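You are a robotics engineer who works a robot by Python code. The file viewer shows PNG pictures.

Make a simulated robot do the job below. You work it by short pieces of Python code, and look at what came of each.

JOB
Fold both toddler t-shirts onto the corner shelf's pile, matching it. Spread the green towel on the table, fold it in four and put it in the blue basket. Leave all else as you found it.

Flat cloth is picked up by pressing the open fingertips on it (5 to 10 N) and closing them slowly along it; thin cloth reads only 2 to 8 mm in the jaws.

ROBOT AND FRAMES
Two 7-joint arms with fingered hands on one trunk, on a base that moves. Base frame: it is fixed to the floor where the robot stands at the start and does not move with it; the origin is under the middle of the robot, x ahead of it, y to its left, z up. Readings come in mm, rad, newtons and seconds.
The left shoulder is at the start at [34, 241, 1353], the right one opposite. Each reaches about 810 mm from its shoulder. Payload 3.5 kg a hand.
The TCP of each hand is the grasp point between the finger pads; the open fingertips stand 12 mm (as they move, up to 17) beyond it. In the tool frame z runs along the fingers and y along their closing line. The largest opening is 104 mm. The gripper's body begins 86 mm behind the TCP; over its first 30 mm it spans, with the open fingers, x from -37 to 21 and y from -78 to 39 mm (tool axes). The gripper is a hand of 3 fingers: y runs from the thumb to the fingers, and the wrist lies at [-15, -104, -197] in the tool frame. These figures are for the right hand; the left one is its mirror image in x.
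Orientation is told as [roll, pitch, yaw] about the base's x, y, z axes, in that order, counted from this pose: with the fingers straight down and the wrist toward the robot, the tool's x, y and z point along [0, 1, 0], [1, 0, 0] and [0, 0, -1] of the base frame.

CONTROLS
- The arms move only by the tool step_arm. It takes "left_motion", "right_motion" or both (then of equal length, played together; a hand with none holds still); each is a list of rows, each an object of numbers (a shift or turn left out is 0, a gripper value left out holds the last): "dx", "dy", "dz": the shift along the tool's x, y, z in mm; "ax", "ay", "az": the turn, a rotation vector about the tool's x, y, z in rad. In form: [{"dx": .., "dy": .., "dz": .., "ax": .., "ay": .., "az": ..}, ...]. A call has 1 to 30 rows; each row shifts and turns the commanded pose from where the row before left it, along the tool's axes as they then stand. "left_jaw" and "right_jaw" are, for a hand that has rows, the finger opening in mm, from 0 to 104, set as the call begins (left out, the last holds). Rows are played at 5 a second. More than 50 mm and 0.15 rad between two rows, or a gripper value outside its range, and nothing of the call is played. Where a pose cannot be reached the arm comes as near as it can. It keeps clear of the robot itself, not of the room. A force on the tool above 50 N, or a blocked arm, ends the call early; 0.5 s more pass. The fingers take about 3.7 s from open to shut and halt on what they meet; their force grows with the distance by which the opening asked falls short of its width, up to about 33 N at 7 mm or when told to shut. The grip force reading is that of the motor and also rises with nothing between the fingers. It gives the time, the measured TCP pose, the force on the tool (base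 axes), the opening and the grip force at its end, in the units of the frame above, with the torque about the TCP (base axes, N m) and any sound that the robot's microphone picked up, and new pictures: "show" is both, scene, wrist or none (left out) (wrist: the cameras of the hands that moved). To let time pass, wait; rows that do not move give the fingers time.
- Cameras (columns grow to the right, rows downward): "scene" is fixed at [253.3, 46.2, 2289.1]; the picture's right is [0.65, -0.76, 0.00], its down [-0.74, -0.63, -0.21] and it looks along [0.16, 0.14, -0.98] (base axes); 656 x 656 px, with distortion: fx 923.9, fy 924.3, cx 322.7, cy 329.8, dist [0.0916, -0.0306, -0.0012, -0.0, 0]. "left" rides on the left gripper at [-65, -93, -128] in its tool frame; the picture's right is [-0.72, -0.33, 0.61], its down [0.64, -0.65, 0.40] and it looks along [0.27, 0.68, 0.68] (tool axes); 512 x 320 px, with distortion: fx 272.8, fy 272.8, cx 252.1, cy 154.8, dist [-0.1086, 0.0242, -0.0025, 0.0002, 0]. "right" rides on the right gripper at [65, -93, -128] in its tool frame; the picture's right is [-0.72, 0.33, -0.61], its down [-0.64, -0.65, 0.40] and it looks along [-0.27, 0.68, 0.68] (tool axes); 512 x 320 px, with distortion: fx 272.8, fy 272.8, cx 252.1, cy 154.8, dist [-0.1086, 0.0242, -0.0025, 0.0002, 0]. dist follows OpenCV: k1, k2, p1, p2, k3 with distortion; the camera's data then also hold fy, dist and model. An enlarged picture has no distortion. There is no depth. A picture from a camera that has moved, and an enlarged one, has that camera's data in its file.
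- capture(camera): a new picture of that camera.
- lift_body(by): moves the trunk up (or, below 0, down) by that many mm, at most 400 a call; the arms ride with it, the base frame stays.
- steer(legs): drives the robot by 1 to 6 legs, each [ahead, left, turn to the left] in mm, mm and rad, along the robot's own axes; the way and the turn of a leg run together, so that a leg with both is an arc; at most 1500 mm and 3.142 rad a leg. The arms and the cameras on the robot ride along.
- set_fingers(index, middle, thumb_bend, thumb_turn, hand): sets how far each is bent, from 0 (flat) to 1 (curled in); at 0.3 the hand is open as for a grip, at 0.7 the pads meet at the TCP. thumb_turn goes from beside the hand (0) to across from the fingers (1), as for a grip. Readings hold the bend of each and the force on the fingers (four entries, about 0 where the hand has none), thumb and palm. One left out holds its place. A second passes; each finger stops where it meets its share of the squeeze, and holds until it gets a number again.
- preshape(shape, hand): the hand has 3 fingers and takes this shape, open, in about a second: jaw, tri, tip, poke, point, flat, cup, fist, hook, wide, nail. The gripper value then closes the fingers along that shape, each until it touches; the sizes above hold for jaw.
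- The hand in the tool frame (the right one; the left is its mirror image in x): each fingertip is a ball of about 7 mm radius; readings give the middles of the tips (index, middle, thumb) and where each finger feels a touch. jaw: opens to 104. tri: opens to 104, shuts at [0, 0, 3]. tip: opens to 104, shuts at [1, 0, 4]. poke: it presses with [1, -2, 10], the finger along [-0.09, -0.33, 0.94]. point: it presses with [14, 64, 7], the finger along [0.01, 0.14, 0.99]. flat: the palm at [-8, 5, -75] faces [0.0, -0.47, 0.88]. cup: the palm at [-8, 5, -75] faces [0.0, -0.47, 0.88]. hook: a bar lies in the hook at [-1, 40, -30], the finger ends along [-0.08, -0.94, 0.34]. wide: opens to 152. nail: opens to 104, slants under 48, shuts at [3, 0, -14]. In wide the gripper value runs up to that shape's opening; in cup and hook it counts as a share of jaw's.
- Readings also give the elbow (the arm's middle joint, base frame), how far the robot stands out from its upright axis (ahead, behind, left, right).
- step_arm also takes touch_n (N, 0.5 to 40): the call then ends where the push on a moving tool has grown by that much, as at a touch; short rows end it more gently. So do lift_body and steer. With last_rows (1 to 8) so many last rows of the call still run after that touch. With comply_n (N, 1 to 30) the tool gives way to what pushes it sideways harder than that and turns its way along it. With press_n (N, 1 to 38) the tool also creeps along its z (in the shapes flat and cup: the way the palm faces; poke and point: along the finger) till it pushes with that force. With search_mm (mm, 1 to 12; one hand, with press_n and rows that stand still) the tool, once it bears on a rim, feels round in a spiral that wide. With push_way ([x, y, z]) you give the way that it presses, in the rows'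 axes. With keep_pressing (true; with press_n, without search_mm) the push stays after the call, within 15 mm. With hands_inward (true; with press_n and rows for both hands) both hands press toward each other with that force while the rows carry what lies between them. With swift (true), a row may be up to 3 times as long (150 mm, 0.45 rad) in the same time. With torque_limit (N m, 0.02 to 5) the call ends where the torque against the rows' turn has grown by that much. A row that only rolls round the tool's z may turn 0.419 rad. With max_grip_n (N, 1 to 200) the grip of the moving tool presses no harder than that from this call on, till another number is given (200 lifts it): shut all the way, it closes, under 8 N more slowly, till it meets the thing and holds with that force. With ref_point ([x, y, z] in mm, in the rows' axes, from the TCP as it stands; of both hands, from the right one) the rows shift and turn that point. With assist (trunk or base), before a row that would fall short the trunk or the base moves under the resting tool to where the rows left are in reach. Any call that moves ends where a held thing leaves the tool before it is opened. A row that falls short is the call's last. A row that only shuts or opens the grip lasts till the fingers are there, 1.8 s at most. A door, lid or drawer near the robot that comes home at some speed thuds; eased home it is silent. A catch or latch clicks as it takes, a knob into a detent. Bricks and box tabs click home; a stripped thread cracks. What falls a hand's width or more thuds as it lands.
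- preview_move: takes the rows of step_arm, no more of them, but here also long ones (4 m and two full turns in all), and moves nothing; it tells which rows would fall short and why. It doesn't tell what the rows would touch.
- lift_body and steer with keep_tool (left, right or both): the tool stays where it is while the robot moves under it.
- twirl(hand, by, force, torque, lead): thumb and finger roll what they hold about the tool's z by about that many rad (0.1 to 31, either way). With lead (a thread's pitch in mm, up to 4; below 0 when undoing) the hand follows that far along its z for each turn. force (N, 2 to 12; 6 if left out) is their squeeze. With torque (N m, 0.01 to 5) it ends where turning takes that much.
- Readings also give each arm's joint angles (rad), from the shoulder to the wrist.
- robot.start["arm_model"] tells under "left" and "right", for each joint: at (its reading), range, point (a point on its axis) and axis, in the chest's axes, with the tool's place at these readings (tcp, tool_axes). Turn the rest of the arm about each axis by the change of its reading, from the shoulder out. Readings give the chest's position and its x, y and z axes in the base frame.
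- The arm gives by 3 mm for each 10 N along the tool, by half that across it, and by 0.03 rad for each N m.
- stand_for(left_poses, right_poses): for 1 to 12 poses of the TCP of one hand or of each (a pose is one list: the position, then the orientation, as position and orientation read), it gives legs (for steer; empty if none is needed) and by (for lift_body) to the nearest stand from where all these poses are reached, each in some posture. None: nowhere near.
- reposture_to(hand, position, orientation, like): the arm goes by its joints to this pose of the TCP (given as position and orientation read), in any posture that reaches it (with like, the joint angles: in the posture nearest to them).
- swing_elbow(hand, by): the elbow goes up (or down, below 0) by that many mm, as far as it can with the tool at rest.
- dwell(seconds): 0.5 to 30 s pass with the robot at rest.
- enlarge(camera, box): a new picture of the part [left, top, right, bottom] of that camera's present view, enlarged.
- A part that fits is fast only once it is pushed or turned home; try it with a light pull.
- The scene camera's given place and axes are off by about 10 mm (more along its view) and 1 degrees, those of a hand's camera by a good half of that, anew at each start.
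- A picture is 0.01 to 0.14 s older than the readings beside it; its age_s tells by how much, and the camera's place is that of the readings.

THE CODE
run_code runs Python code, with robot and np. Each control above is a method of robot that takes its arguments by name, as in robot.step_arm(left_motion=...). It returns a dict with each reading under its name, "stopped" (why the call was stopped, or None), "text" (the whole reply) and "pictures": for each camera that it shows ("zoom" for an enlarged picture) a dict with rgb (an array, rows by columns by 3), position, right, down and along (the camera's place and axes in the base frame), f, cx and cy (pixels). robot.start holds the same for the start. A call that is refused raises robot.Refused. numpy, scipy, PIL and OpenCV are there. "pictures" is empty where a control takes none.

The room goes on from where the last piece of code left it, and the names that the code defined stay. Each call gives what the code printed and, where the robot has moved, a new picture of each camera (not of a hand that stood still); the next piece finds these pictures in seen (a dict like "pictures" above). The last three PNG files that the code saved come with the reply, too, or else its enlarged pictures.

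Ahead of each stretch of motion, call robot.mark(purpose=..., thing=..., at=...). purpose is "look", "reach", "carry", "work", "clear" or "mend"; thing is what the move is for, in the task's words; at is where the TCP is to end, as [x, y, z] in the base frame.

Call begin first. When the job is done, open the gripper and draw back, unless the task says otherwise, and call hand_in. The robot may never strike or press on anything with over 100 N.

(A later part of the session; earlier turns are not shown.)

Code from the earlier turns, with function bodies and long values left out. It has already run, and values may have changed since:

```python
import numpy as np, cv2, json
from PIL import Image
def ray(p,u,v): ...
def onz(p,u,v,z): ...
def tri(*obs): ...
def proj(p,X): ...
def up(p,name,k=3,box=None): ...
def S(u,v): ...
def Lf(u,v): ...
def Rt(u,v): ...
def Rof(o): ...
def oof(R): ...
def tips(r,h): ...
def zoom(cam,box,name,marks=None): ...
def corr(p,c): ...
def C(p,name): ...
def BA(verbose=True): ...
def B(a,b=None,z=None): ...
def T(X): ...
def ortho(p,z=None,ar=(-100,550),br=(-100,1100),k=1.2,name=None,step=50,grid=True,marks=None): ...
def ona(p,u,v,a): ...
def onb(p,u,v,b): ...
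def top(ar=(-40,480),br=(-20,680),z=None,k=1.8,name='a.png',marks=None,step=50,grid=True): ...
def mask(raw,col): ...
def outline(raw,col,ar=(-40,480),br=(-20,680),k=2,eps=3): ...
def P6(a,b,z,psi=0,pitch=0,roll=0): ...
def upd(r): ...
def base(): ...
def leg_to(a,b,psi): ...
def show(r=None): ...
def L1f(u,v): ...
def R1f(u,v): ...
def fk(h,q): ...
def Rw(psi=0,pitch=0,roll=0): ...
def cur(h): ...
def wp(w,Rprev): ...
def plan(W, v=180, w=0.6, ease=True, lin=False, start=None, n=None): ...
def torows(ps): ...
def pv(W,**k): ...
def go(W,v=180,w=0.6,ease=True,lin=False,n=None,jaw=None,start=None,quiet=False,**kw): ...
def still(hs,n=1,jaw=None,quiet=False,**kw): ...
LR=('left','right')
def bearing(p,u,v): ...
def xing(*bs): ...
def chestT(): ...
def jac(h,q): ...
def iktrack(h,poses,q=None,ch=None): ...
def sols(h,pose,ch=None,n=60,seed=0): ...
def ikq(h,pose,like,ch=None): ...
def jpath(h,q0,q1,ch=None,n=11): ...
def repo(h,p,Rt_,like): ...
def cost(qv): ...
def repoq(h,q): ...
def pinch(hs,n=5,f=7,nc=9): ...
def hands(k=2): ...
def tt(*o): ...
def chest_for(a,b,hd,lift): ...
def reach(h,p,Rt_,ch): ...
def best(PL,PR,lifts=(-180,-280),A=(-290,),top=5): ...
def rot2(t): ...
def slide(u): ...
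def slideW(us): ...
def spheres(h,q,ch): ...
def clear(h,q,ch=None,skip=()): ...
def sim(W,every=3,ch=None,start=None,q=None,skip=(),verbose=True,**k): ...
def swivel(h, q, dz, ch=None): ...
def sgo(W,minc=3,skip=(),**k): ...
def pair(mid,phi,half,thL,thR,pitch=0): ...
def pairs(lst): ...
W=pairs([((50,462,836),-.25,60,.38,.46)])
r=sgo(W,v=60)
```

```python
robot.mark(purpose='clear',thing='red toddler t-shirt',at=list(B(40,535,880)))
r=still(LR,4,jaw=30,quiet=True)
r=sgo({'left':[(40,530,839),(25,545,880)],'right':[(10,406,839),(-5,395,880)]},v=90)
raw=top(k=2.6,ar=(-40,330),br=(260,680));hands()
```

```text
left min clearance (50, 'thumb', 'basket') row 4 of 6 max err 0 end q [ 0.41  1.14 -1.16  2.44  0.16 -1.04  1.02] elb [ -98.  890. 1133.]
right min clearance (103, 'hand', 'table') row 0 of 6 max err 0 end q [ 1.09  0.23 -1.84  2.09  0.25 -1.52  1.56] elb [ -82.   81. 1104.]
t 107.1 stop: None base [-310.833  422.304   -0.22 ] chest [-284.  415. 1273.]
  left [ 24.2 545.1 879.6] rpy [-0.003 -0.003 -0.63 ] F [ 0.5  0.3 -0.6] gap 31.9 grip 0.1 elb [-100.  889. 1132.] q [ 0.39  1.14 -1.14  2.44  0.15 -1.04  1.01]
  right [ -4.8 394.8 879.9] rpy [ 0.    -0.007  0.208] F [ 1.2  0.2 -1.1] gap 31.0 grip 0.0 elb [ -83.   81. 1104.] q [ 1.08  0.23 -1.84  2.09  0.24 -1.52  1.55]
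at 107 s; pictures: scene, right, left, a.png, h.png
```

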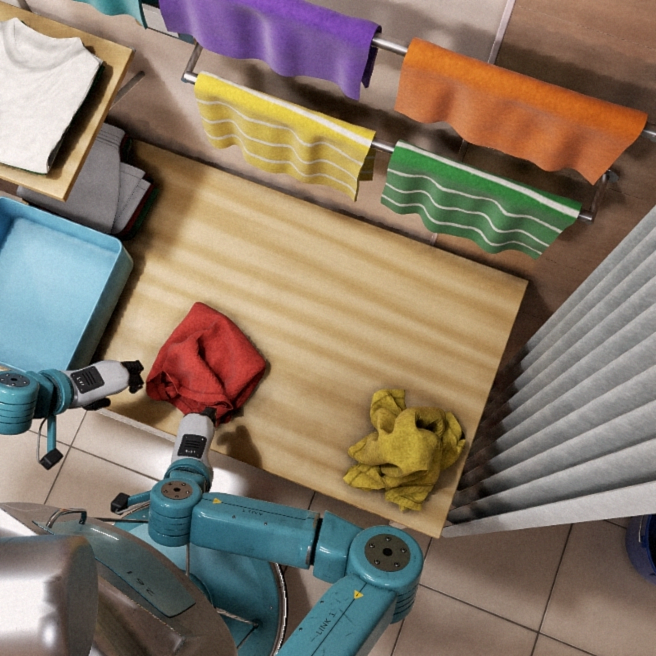

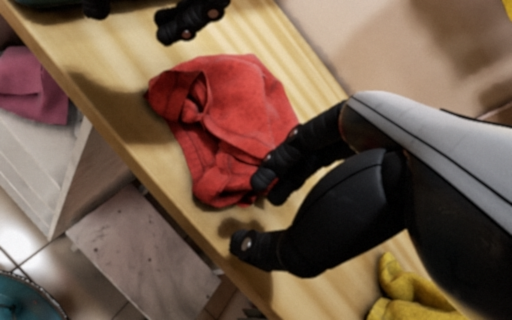

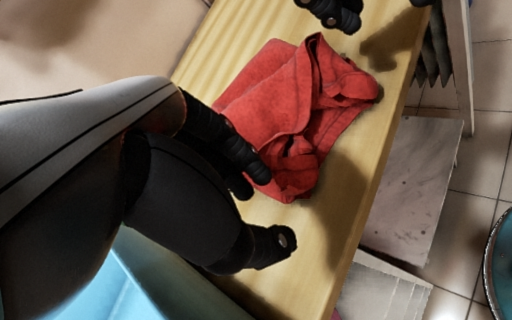

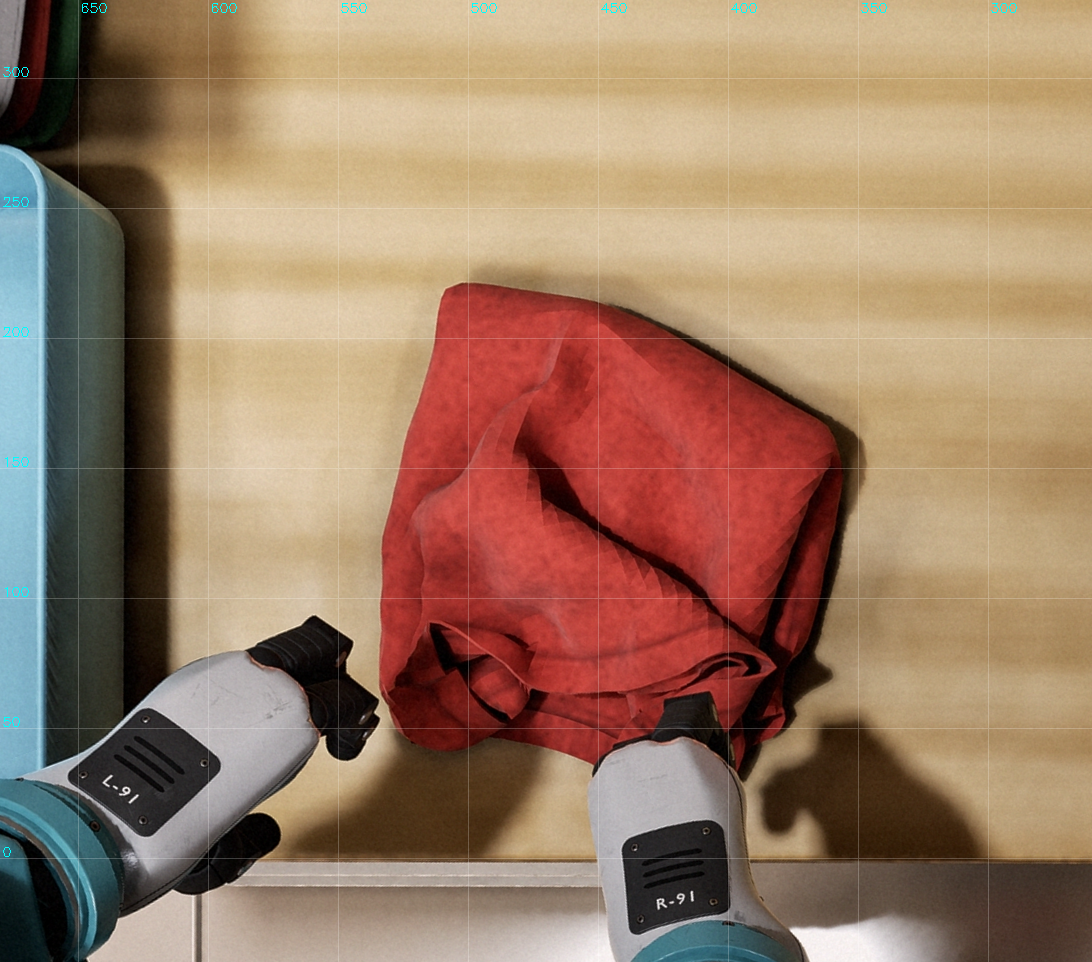

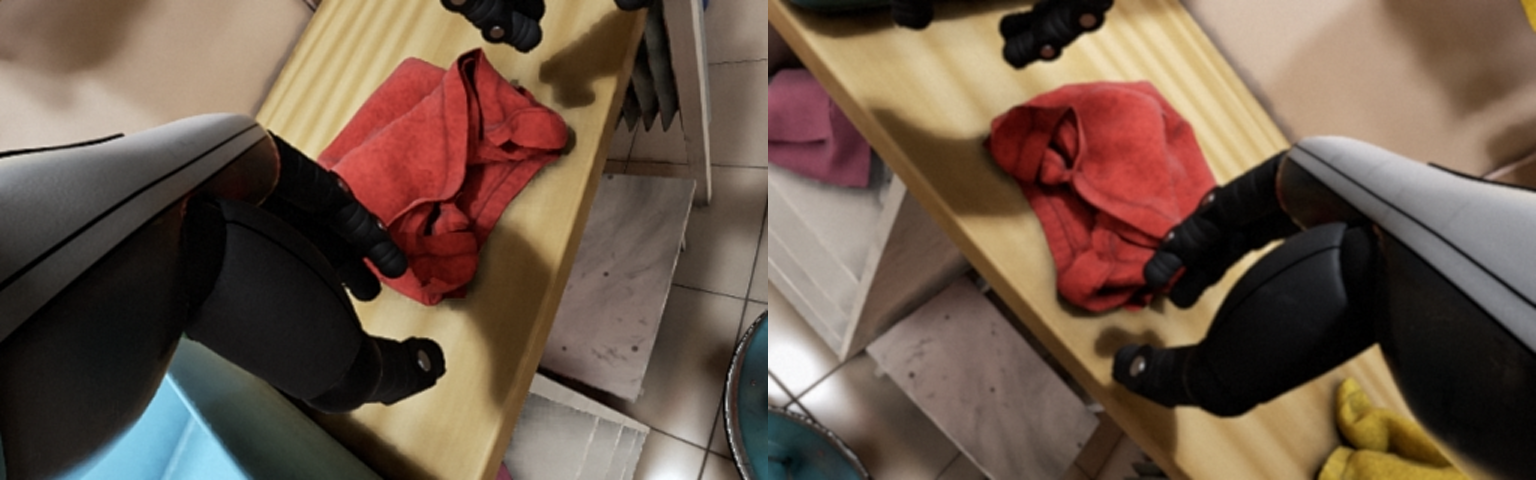

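```python
Za=zoom('left',[200,15,400,215],'a.png');Zb=zoom('right',[130,35,330,235],'b.png');Zc=zoom('scene',[135,290,280,435],'c.png')
```

```text
at 107 s; pictures: a.png, b.png, c.png
```

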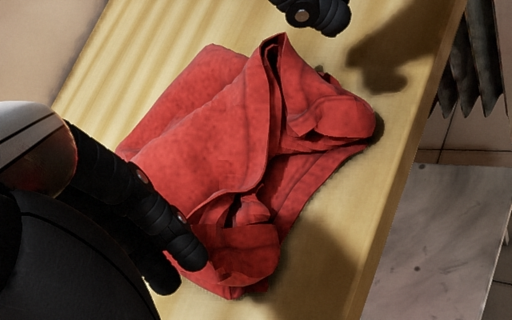

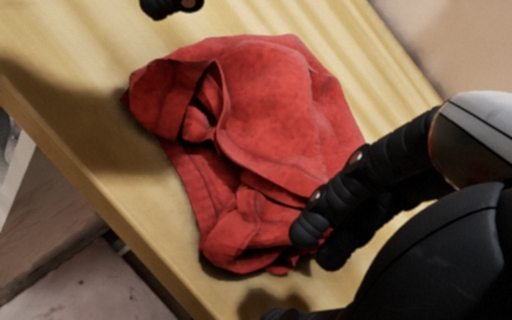

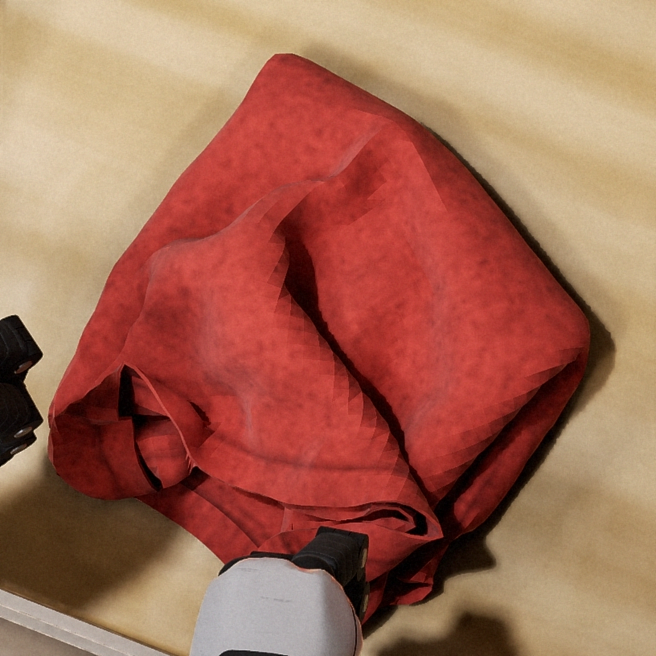

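```python
print('right hem corner',tt((Zc,'scene',440,537),(Za,'left',285,33)))
print('left hem peak',tt((Zc,'scene',126,364),(Zb,'right',216,60)),tt((Zc,'scene',126,364),(Za,'left',186,218)))
print('hem kink',tt((Zc,'scene',191,466),(Zb,'right',216,135),(Za,'left',245,192)))
print('far left corner',tt((Zc,'scene',285,54),(Zb,'right',293,35)))
print('far right corner',tt((Zc,'scene',590,338),(Za,'left',210,44)))
print('left flap tip',tt((Zc,'scene',161,489),(Zb,'right',178,140),(Za,'left',275,224)))
for n,u,v in [('neck L',232,298),('collar mid',290,228),('neck R',366,149)]: print(n,T(onz(C(Za,'left'),u,v,803)).round(0))
for n,u,v in [('neck L',121,99),('collar mid',180,175),('neck R',200,250)]: print(n,T(onz(C(Zb,'right'),u,v,803)).round(0))
```

```text
right hem corner (array([ 69., 376., 845.]), [1.0, 1.0])
left hem peak (array([ 86., 503., 842.]), [0.8, 0.8]) (array([ 86., 502., 845.]), [0.9, 0.9])
hem kink (array([ 64., 471., 825.]), [2.1, 3.1, 4.0])
far left corner (array([217., 502., 817.]), [1.3, 1.3])
far right corner (array([155., 354., 828.]), [0.8, 0.8])
left flap tip (array([ 53., 482., 807.]), [0.8, 1.3, 0.9])
neck L [ 65. 532. 803.]
collar mid [ 46. 482. 803.]
neck R [ 19. 429. 803.]
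neck L [ 44. 518. 803.]
collar mid [ 41. 464. 803.]
neck R [ 17. 424. 803.]
at 107 s; pictures: none, as the robot has not moved
```

```python
robot.mark(purpose='mend',thing='red toddler t-shirt: smooth the puffed hem half toward the collar',at=list(B(72,502,831)))
r=sgo({'left':[(80,510,882,-.65),(112,493,862,-.68),(112,493,831,-.68)],'right':[(55,402,882,.2),(88,394,862,.2),(88,394,831,.2)]},v=130,jaw=14)
r=sgo({'left':[(78,502,831)],'right':[(54,402,831)]},v=50)
raw=top(k=2.6,ar=(-40,330),br=(260,680));hands()
```

```text
left min clearance (54, 'thumb', 'basket') row 0 of 7 max err 0 end q [ 0.57  0.86 -1.16  2.01  0.34 -0.93  0.78] elb [ -56.  827. 1086.]
right min clearance (97, 'hand', 'table') row 7 of 7 max err 0 end q [ 1.09  0.17 -1.79  1.68  0.31 -1.18  1.42] elb [ -76.   97. 1105.]
t 109.0 stop: None base [-310.833  422.304   -0.22 ] chest [-284.  415. 1273.]
  left [112.4 492.9 830.3] rpy [-0.     0.003 -0.679] F [0.1 1.1 1. ] gap 13.0 grip 0.0 elb [ -55.  826. 1086.] q [ 0.58  0.86 -1.17  2.01  0.35 -0.93  0.78]
  right [ 87.9 395.  831.2] rpy [-0.002  0.002  0.208] F [ 0.4 -0.1  0.5] gap 14.4 grip 0.1 elb [ -75.   97. 1105.] q [ 1.09  0.17 -1.79  1.68  0.32 -1.18  1.41]
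left min clearance (64, 'wrist', 'basket') row 5 of 5 max err 0 end q [ 0.51  0.91 -1.18  2.12  0.25 -0.96  0.85] elb [ -72.  841. 1087.]
right min clearance (97, 'hand', 'table') row 0 of 5 max err 0 end q [ 1.06  0.18 -1.82  1.78  0.26 -1.27  1.47] elb [ -82.   97. 1096.]
t 110.6 stop: None base [-310.833  422.304   -0.22 ] chest [-284.  415. 1273.]
  left [ 78.4 502.3 831.5] rpy [ 0.002  0.003 -0.679] F [1.1 0.7 0.5] gap 13.0 grip 0.0 elb [ -72.  841. 1087.] q [ 0.5   0.91 -1.17  2.12  0.25 -0.96  0.85]
  right [ 53.9 401.7 830.5] rpy [-0.002  0.     0.208] F [ 0.9 -0.6 -0.3] gap 13.4 grip 0.0 elb [ -82.   97. 1097.] q [ 1.06  0.18 -1.83  1.78  0.26 -1.27  1.48]
at 111 s; pictures: scene, right, left, a.png, h.png
```

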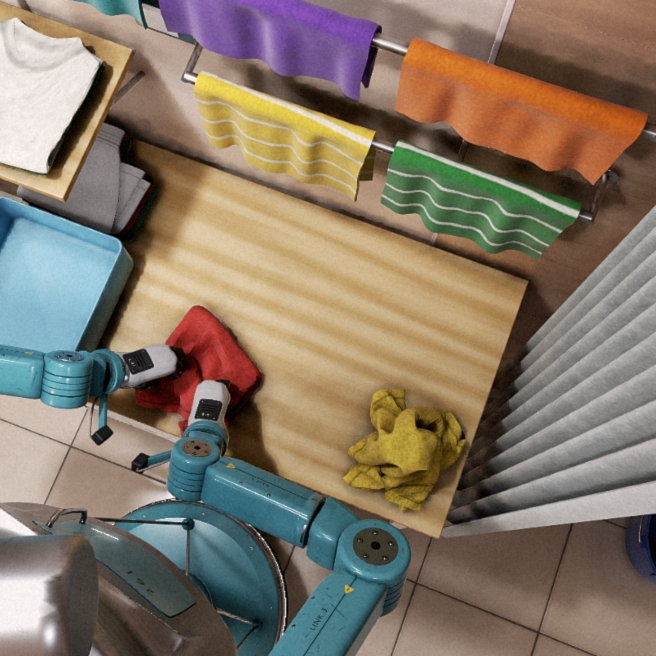

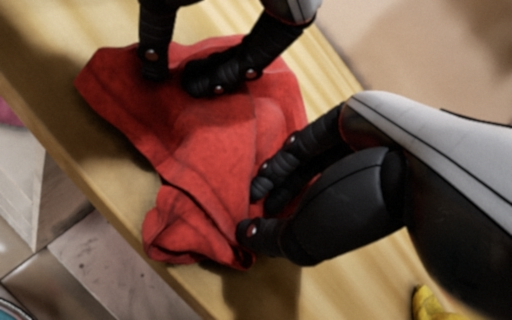

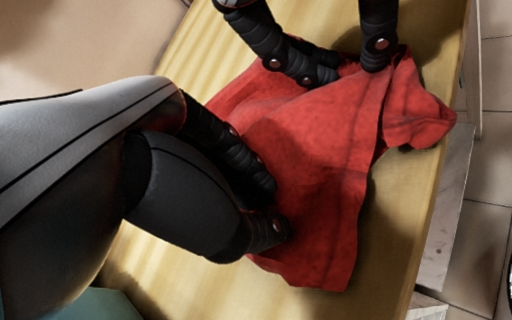

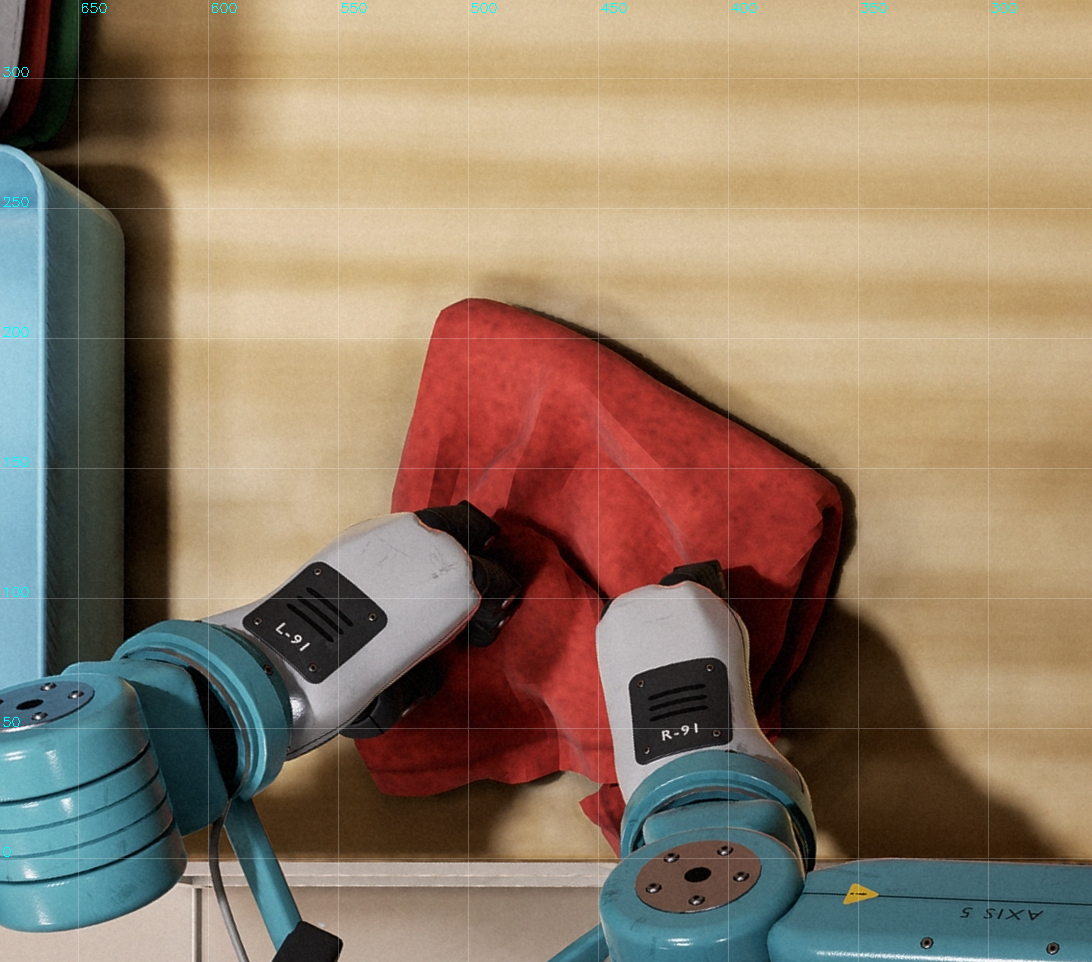

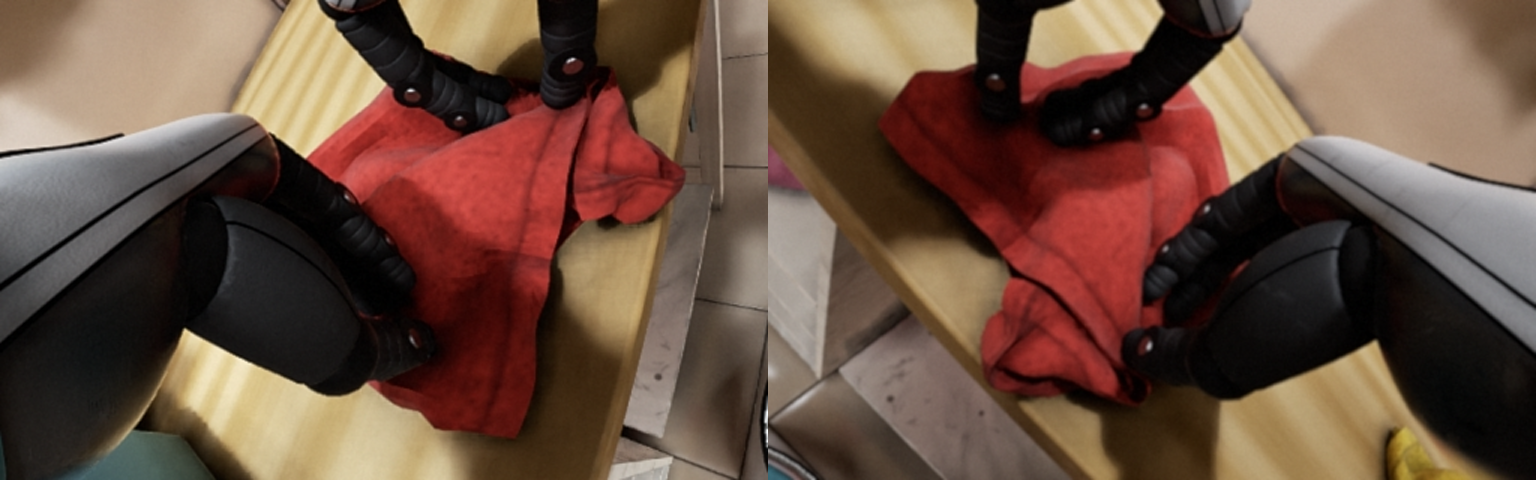

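```python
r=sgo({'left':[(76,503,862),(45,545,890)],'right':[(52,401,862),(15,360,890)]},v=130)
raw=top(k=2.6,ar=(-40,330),br=(260,680));Za=zoom('left',[200,15,420,235],'b.png');Zb=zoom('right',[100,35,320,255],'c.png')
```

```text
left min clearance (60, 'thumb', 'basket') row 5 of 5 max err 0 end q [ 0.47  1.15 -1.12  2.41  0.3  -1.01  0.91] elb [ -89.  889. 1140.]
right min clearance (92, 'elbow', 'curtain') row 5 of 5 max err 0 end q [ 1.14  0.35 -1.8   2.13  0.3  -1.44  1.5 ] elb [ -88.   46. 1121.]
t 112.1 stop: None base [-310.833  422.304   -0.22 ] chest [-284.  415. 1273.]
  left [ 44.5 545.2 889.9] rpy [-0.     0.003 -0.679] F [ 0.2  0.7 -0.5] gap 13.0 grip 0.1 elb [ -90.  889. 1140.] q [ 0.46  1.15 -1.11  2.41  0.3  -1.01  0.91]
  right [ 15.3 360.1 890.3] rpy [-0.002  0.     0.208] F [ 0.7  0.4 -0.7] gap 13.4 grip 0.0 elb [ -87.   46. 1122.] q [ 1.14  0.35 -1.8   2.13  0.3  -1.44  1.5 ]
at 112 s; pictures: scene, right, left, a.png, b.png, c.png
```

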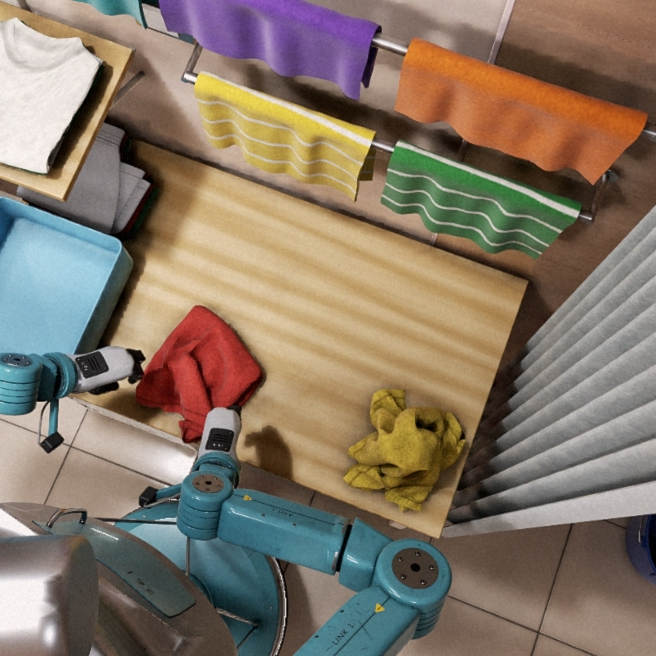

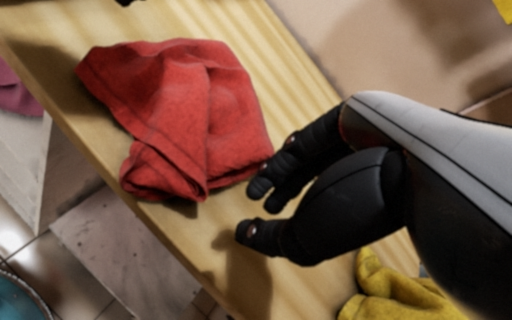

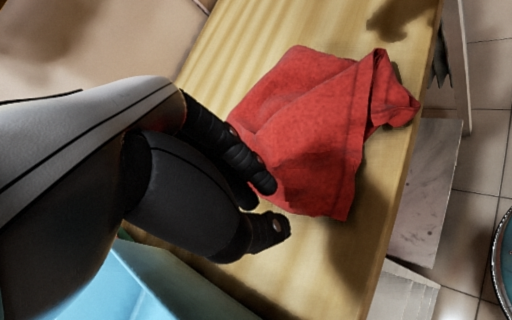

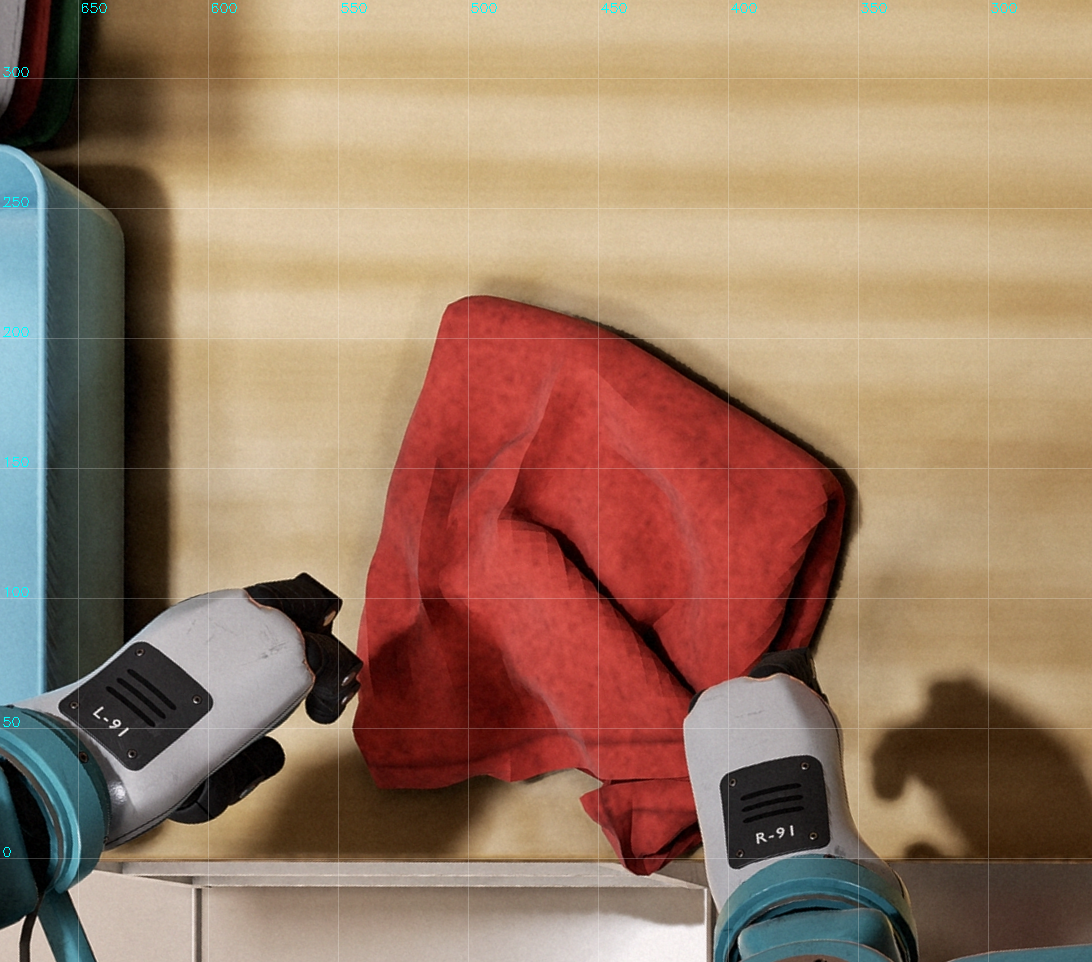

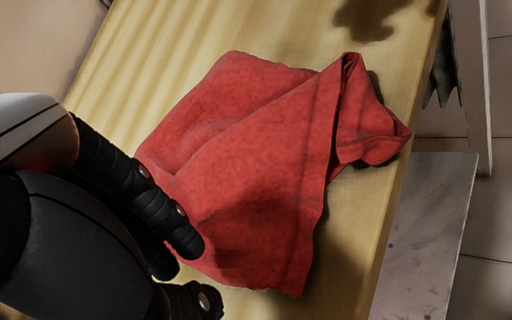

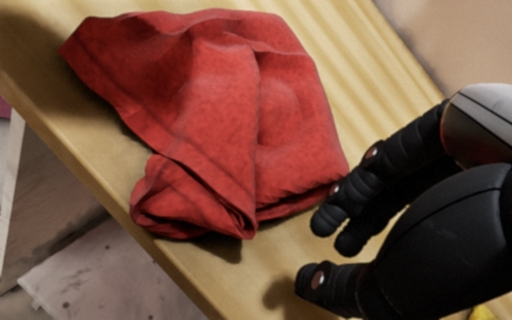

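```python
Zc=zoom('scene',[125,295,280,450],'c.png')
print('R corner',tt((Za,'left',352,52),(Zb,'right',252,239)))
print('R corner2',tt((Za,'left',360,54),(Zb,'right',245,238)))
print('R flap tip',tt((Za,'left',410,134),(Zb,'right',131,212)))
print('R flap inner',tt((Za,'left',352,166),(Zb,'right',148,160)))
print('L corner',tt((Za,'left',298,295),(Zb,'right',60,50)))
print('hem kink',tt((Za,'left',325,188),(Zb,'right',155,150)))
Image.fromarray(cv2.resize(Za['rgb'][20:320,130:450],None,fx=3,fy=3,interpolation=cv2.INTER_CUBIC)).save('a.png')
Image.fromarray(cv2.resize(Zb['rgb'][0:300,40:360],None,fx=3,fy=3,interpolation=cv2.INTER_CUBIC)).save('b.png')
```

```text
R corner (array([ 34., 377., 824.]), [1.3, 1.3])
R corner2 (array([ 29., 381., 826.]), [0.5, 0.5])
R flap tip (array([ -6., 432., 816.]), [0.3, 0.3])
R flap inner (array([ 21., 451., 814.]), [0.8, 0.8])
L corner (array([ 31., 531., 808.]), [0.8, 0.8])
hem kink (array([ 40., 458., 795.]), [0.3, 0.3])
at 112 s; pictures: c.png, a.png, b.png
```

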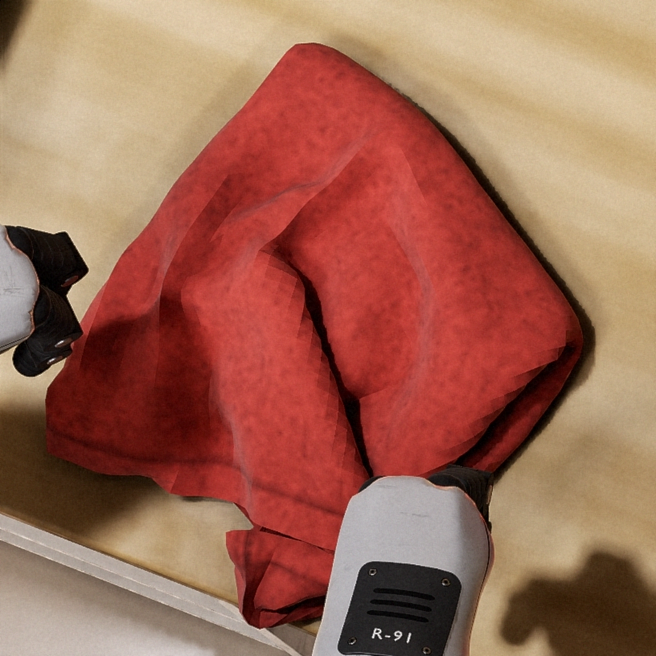

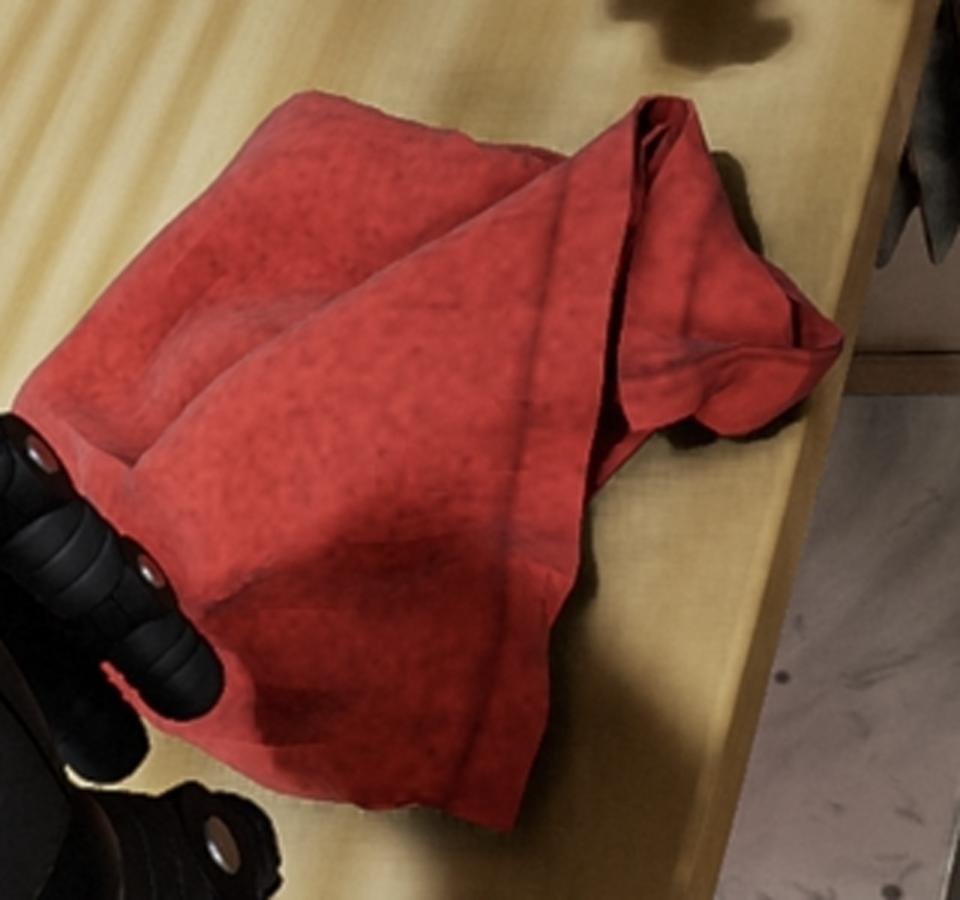

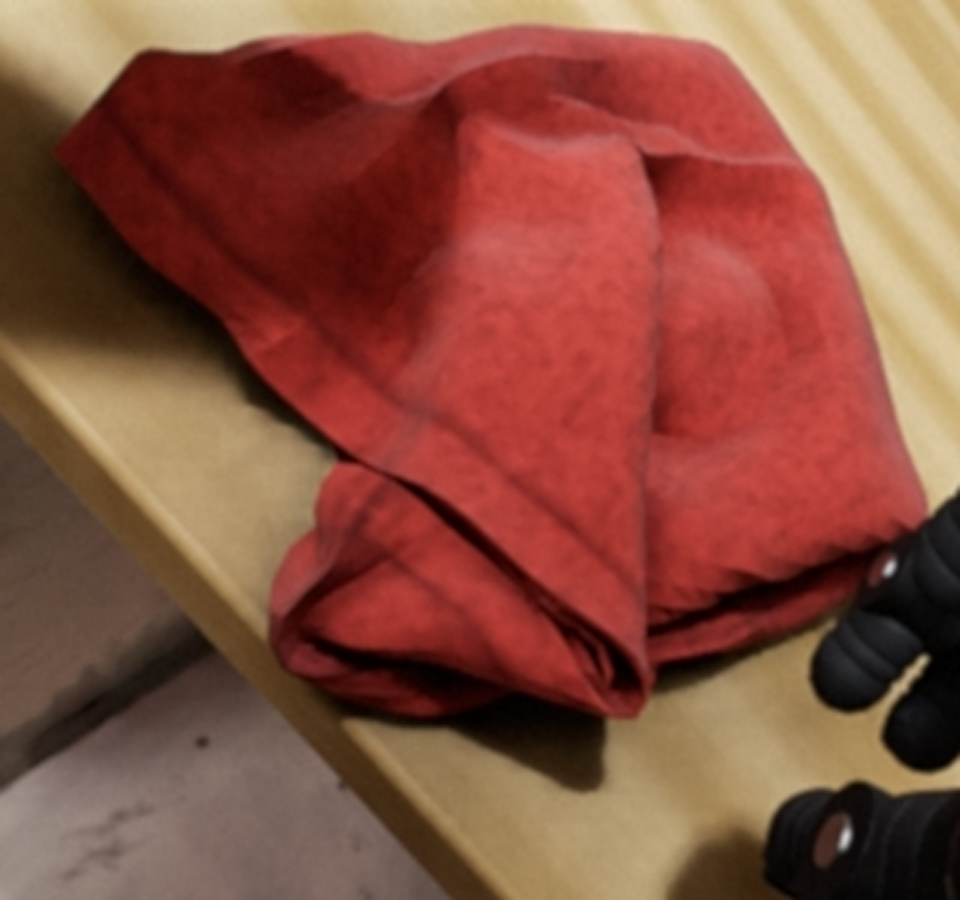

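```python
robot.mark(purpose='mend',thing='red toddler t-shirt: take the hem corners to re-lay the hem half',at=list(B(34,389,827)))
r=sgo({'left':[(49,520,862,-.88,-.18),(50,515,826,-.9,-.2)],'right':[(33,386,866,-.05),(34,389,827,-.1)]},v=100,jaw={'left':26,'right':40})
r=still(['left'],6,press_n=4.5)
r=still(['left'],8,jaw=0,press_n=4.5,quiet=True)
r=still(['right'],8,jaw=0)
r=sgo({'left':[(62,512,862,-.9,-.2)],'right':[(46,386,872,-.1)]},v=80)
raw=top(k=2.6,ar=(-40,330),br=(260,680));hands()
```

```text
left min clearance (22, 'wrist', 'basket') row 6 of 6 max err 0 end q [ 0.32  1.06 -1.15  2.14  0.   -0.53  0.85] elb [-107.  879. 1109.]
right min clearance (92, 'elbow', 'curtain') row 0 of 6 max err 0 end q [ 0.97  0.15 -1.8   1.8   0.19 -1.53  1.72] elb [ -94.  110. 1076.]
t 113.9 stop: None base [-310.833  422.304   -0.22 ] chest [-284.  415. 1273.]
  left [ 50.4 514.8 826. ] rpy [ 0.004 -0.201 -0.904] F [-1.   1.1 -0.4] gap 24.1 grip 0.0 elb [-108.  878. 1109.] q [ 0.32  1.06 -1.15  2.14  0.   -0.53  0.84]
  right [ 33.5 388.9 827.1] rpy [-0.002  0.005 -0.106] F [ 0.3 -0.1 -0.3] gap 37.4 grip 0.0 elb [ -95.  111. 1076.] q [ 0.97  0.14 -1.8   1.8   0.2  -1.54  1.72]
t 115.4 stop: None base [-310.833  422.304   -0.22 ] chest [-284.  415. 1273.]
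  left [ 50.8 514.3 819.6] rpy [ 0.004 -0.199 -0.902] F [-0.6  1.5  0.5] gap 24.2 grip 0.0 elb [-108.  877. 1105.] q [ 0.31  1.05 -1.15  2.11 -0.   -0.52  0.84]
  right [ 33.6 388.9 827.3] rpy [-0.002  0.005 -0.108] F [ 0.6 -0.2 -0.5] gap 37.4 grip 0.1 elb [ -95.  111. 1076.] q [ 0.97  0.14 -1.8   1.8   0.2  -1.54  1.72]
t 122.0 stop: None base [-310.833  422.304   -0.22 ] chest [-284.  415. 1273.]
  left [ 51.2 513.5 817.3] rpy [ 0.003 -0.199 -0.904] F [-1.4  2.7  3.8] gap 0.0 grip 33.0 elb [-109.  876. 1103.] q [ 0.31  1.04 -1.15  2.1  -0.01 -0.52  0.84]
  right [ 33.3 389.1 827.4] rpy [-0.002  0.005 -0.108] F [ 0.   0.1 -0.5] gap 0.0 grip 32.3 elb [ -95.  111. 1076.] q [ 0.97  0.14 -1.8   1.8   0.2  -1.54  1.72]
left min clearance (15, 'wrist', 'basket') row 0 of 4 max err 0 end q [ 0.42  1.11 -1.16  2.22  0.14 -0.6   0.8 ] elb [ -95.  884. 1126.]
right min clearance (93, 'hand', 'table') row 0 of 4 max err 0 end q [ 1.04  0.16 -1.73  1.89  0.28 -1.61  1.67] elb [ -81.  104. 1095.]
t 123.5 stop: None base [-310.833  422.304   -0.22 ] chest [-284.  415. 1273.]
  left [ 62.8 512.1 860.3] rpy [ 0.003 -0.199 -0.902] F [-1.6  1.3  0.2] gap 0.0 grip 33.2 elb [ -95.  884. 1125.] q [ 0.41  1.1  -1.15  2.22  0.14 -0.6   0.79]
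  right [ 46.9 385.1 871.5] rpy [ 0.003 -0.004 -0.099] F [ 1.   0.7 -0.9] gap 0.0 grip 33.2 elb [ -81.  102. 1096.] q [ 1.05  0.16 -1.74  1.89  0.28 -1.6   1.68]
at 124 s; pictures: scene, right, left, a.png, h.png
```

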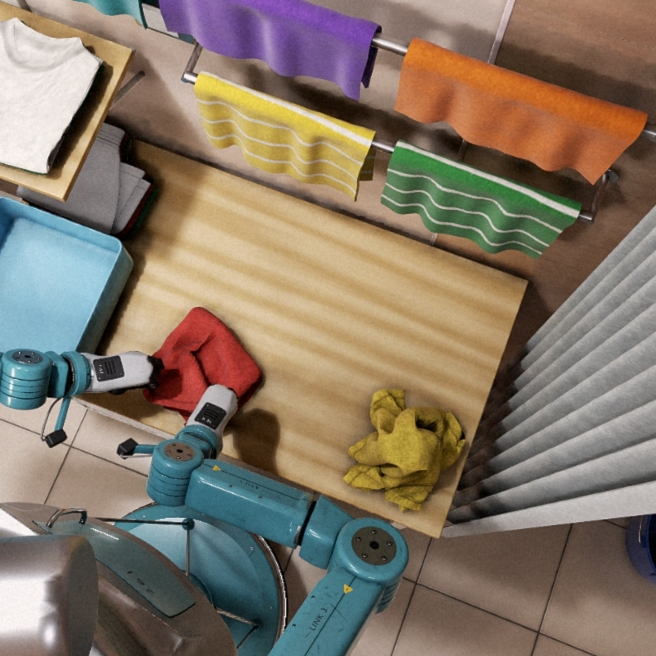

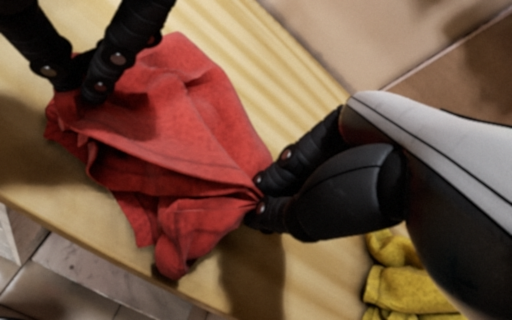

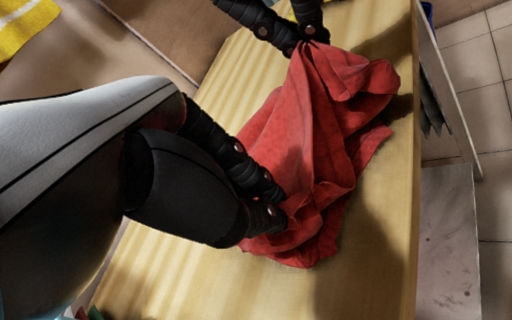

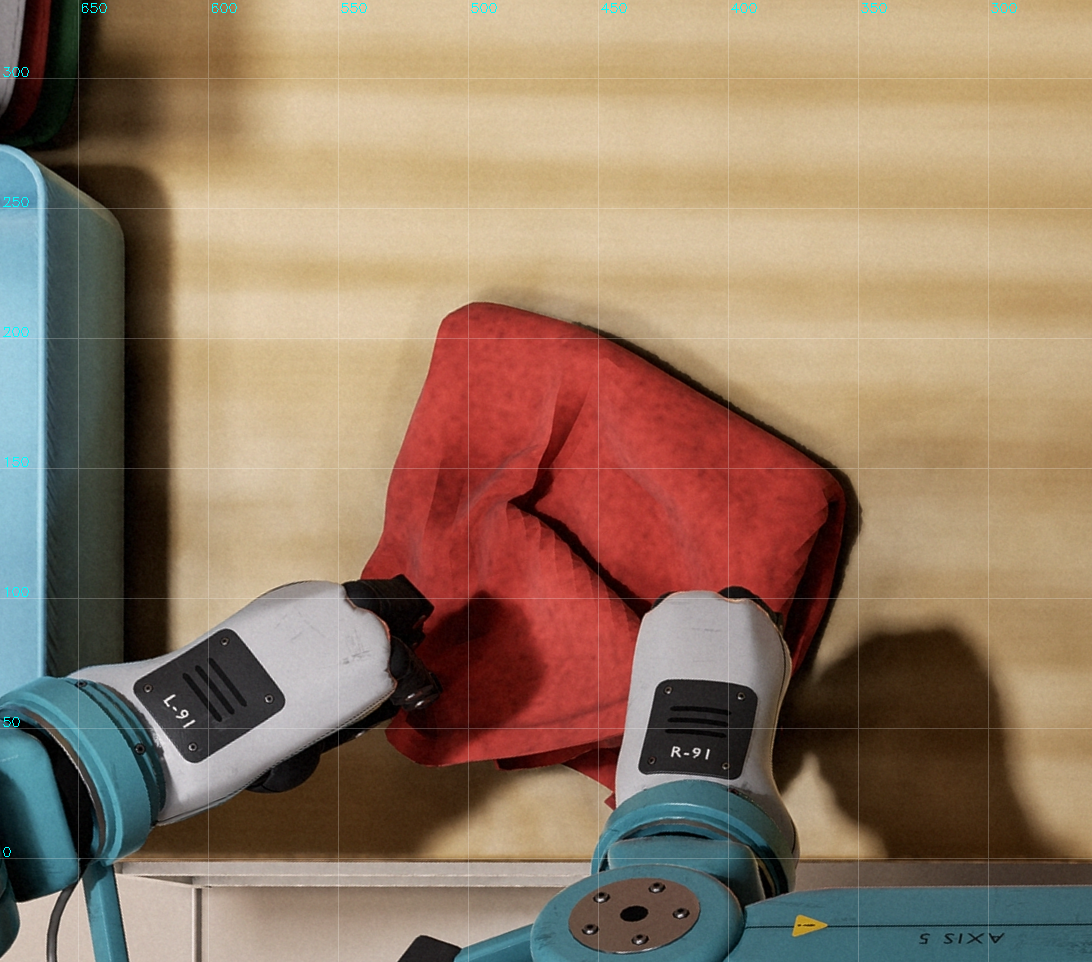

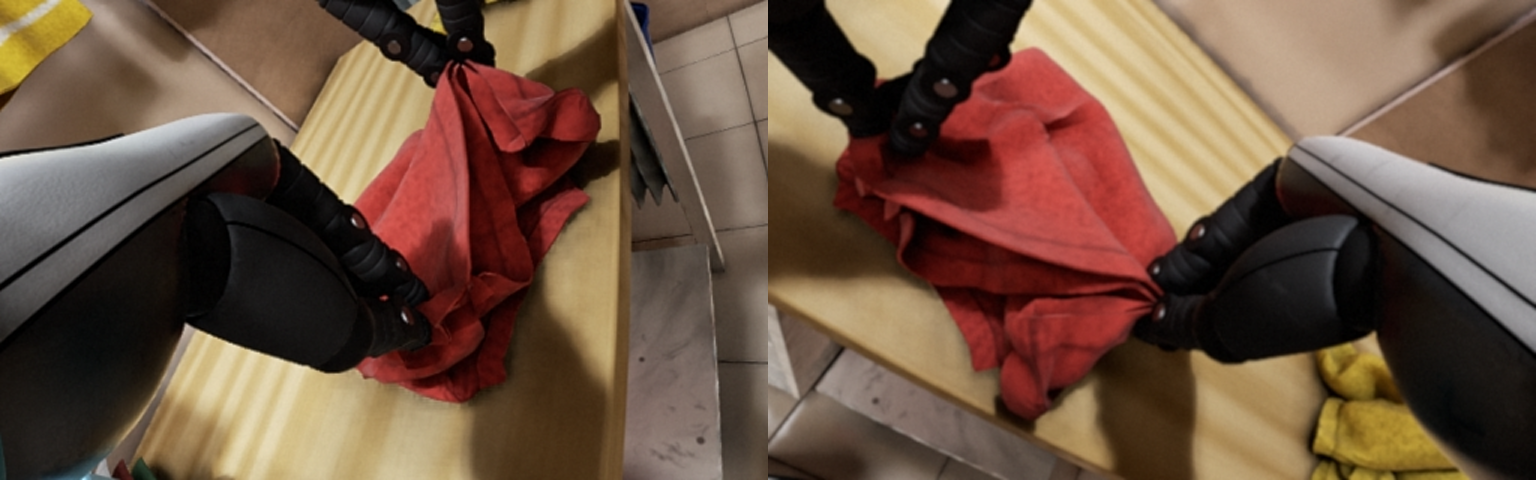

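```python
W={'left':[(140,500,945,-.85,-.25),(228,480,992,-.8,-.3)],'right':[(112,378,948,-.05,-.1),(194,357,992,0,-.2)]}
r=sgo(W,v=110)
raw=top(k=2.6,ar=(-40,330),br=(260,680));hands()
```

```text
left min clearance (41, 'wrist', 'shelf') row 11 of 11 max err 0 end q [ 0.94  0.99 -1.11  1.99  0.75 -0.7   0.53] elb [ -14.  845. 1159.]
right min clearance (88, 'elbow', 'curtain') row 11 of 11 max err 0 end q [ 1.32  0.21 -1.55  1.74  0.41 -1.38  1.39] elb [ -46.   80. 1174.]
t 126.5 stop: None base [-310.833  422.304   -0.22 ] chest [-284.  415. 1273.]
  left [227.7 481.4 992. ] rpy [-0.004 -0.3   -0.797] F [-2.2  1.4 -1.4] gap 0.0 grip 33.2 elb [ -14.  846. 1160.] q [ 0.95  0.99 -1.12  1.99  0.75 -0.7   0.53]
  right [193.5 357.4 991.7] rpy [ 0.003 -0.201  0.002] F [-0.2  0.5 -0.8] gap 0.0 grip 32.9 elb [ -47.   80. 1172.] q [ 1.31  0.21 -1.55  1.74  0.41 -1.37  1.39]
at 127 s; pictures: scene, right, left, a.png, h.png
```

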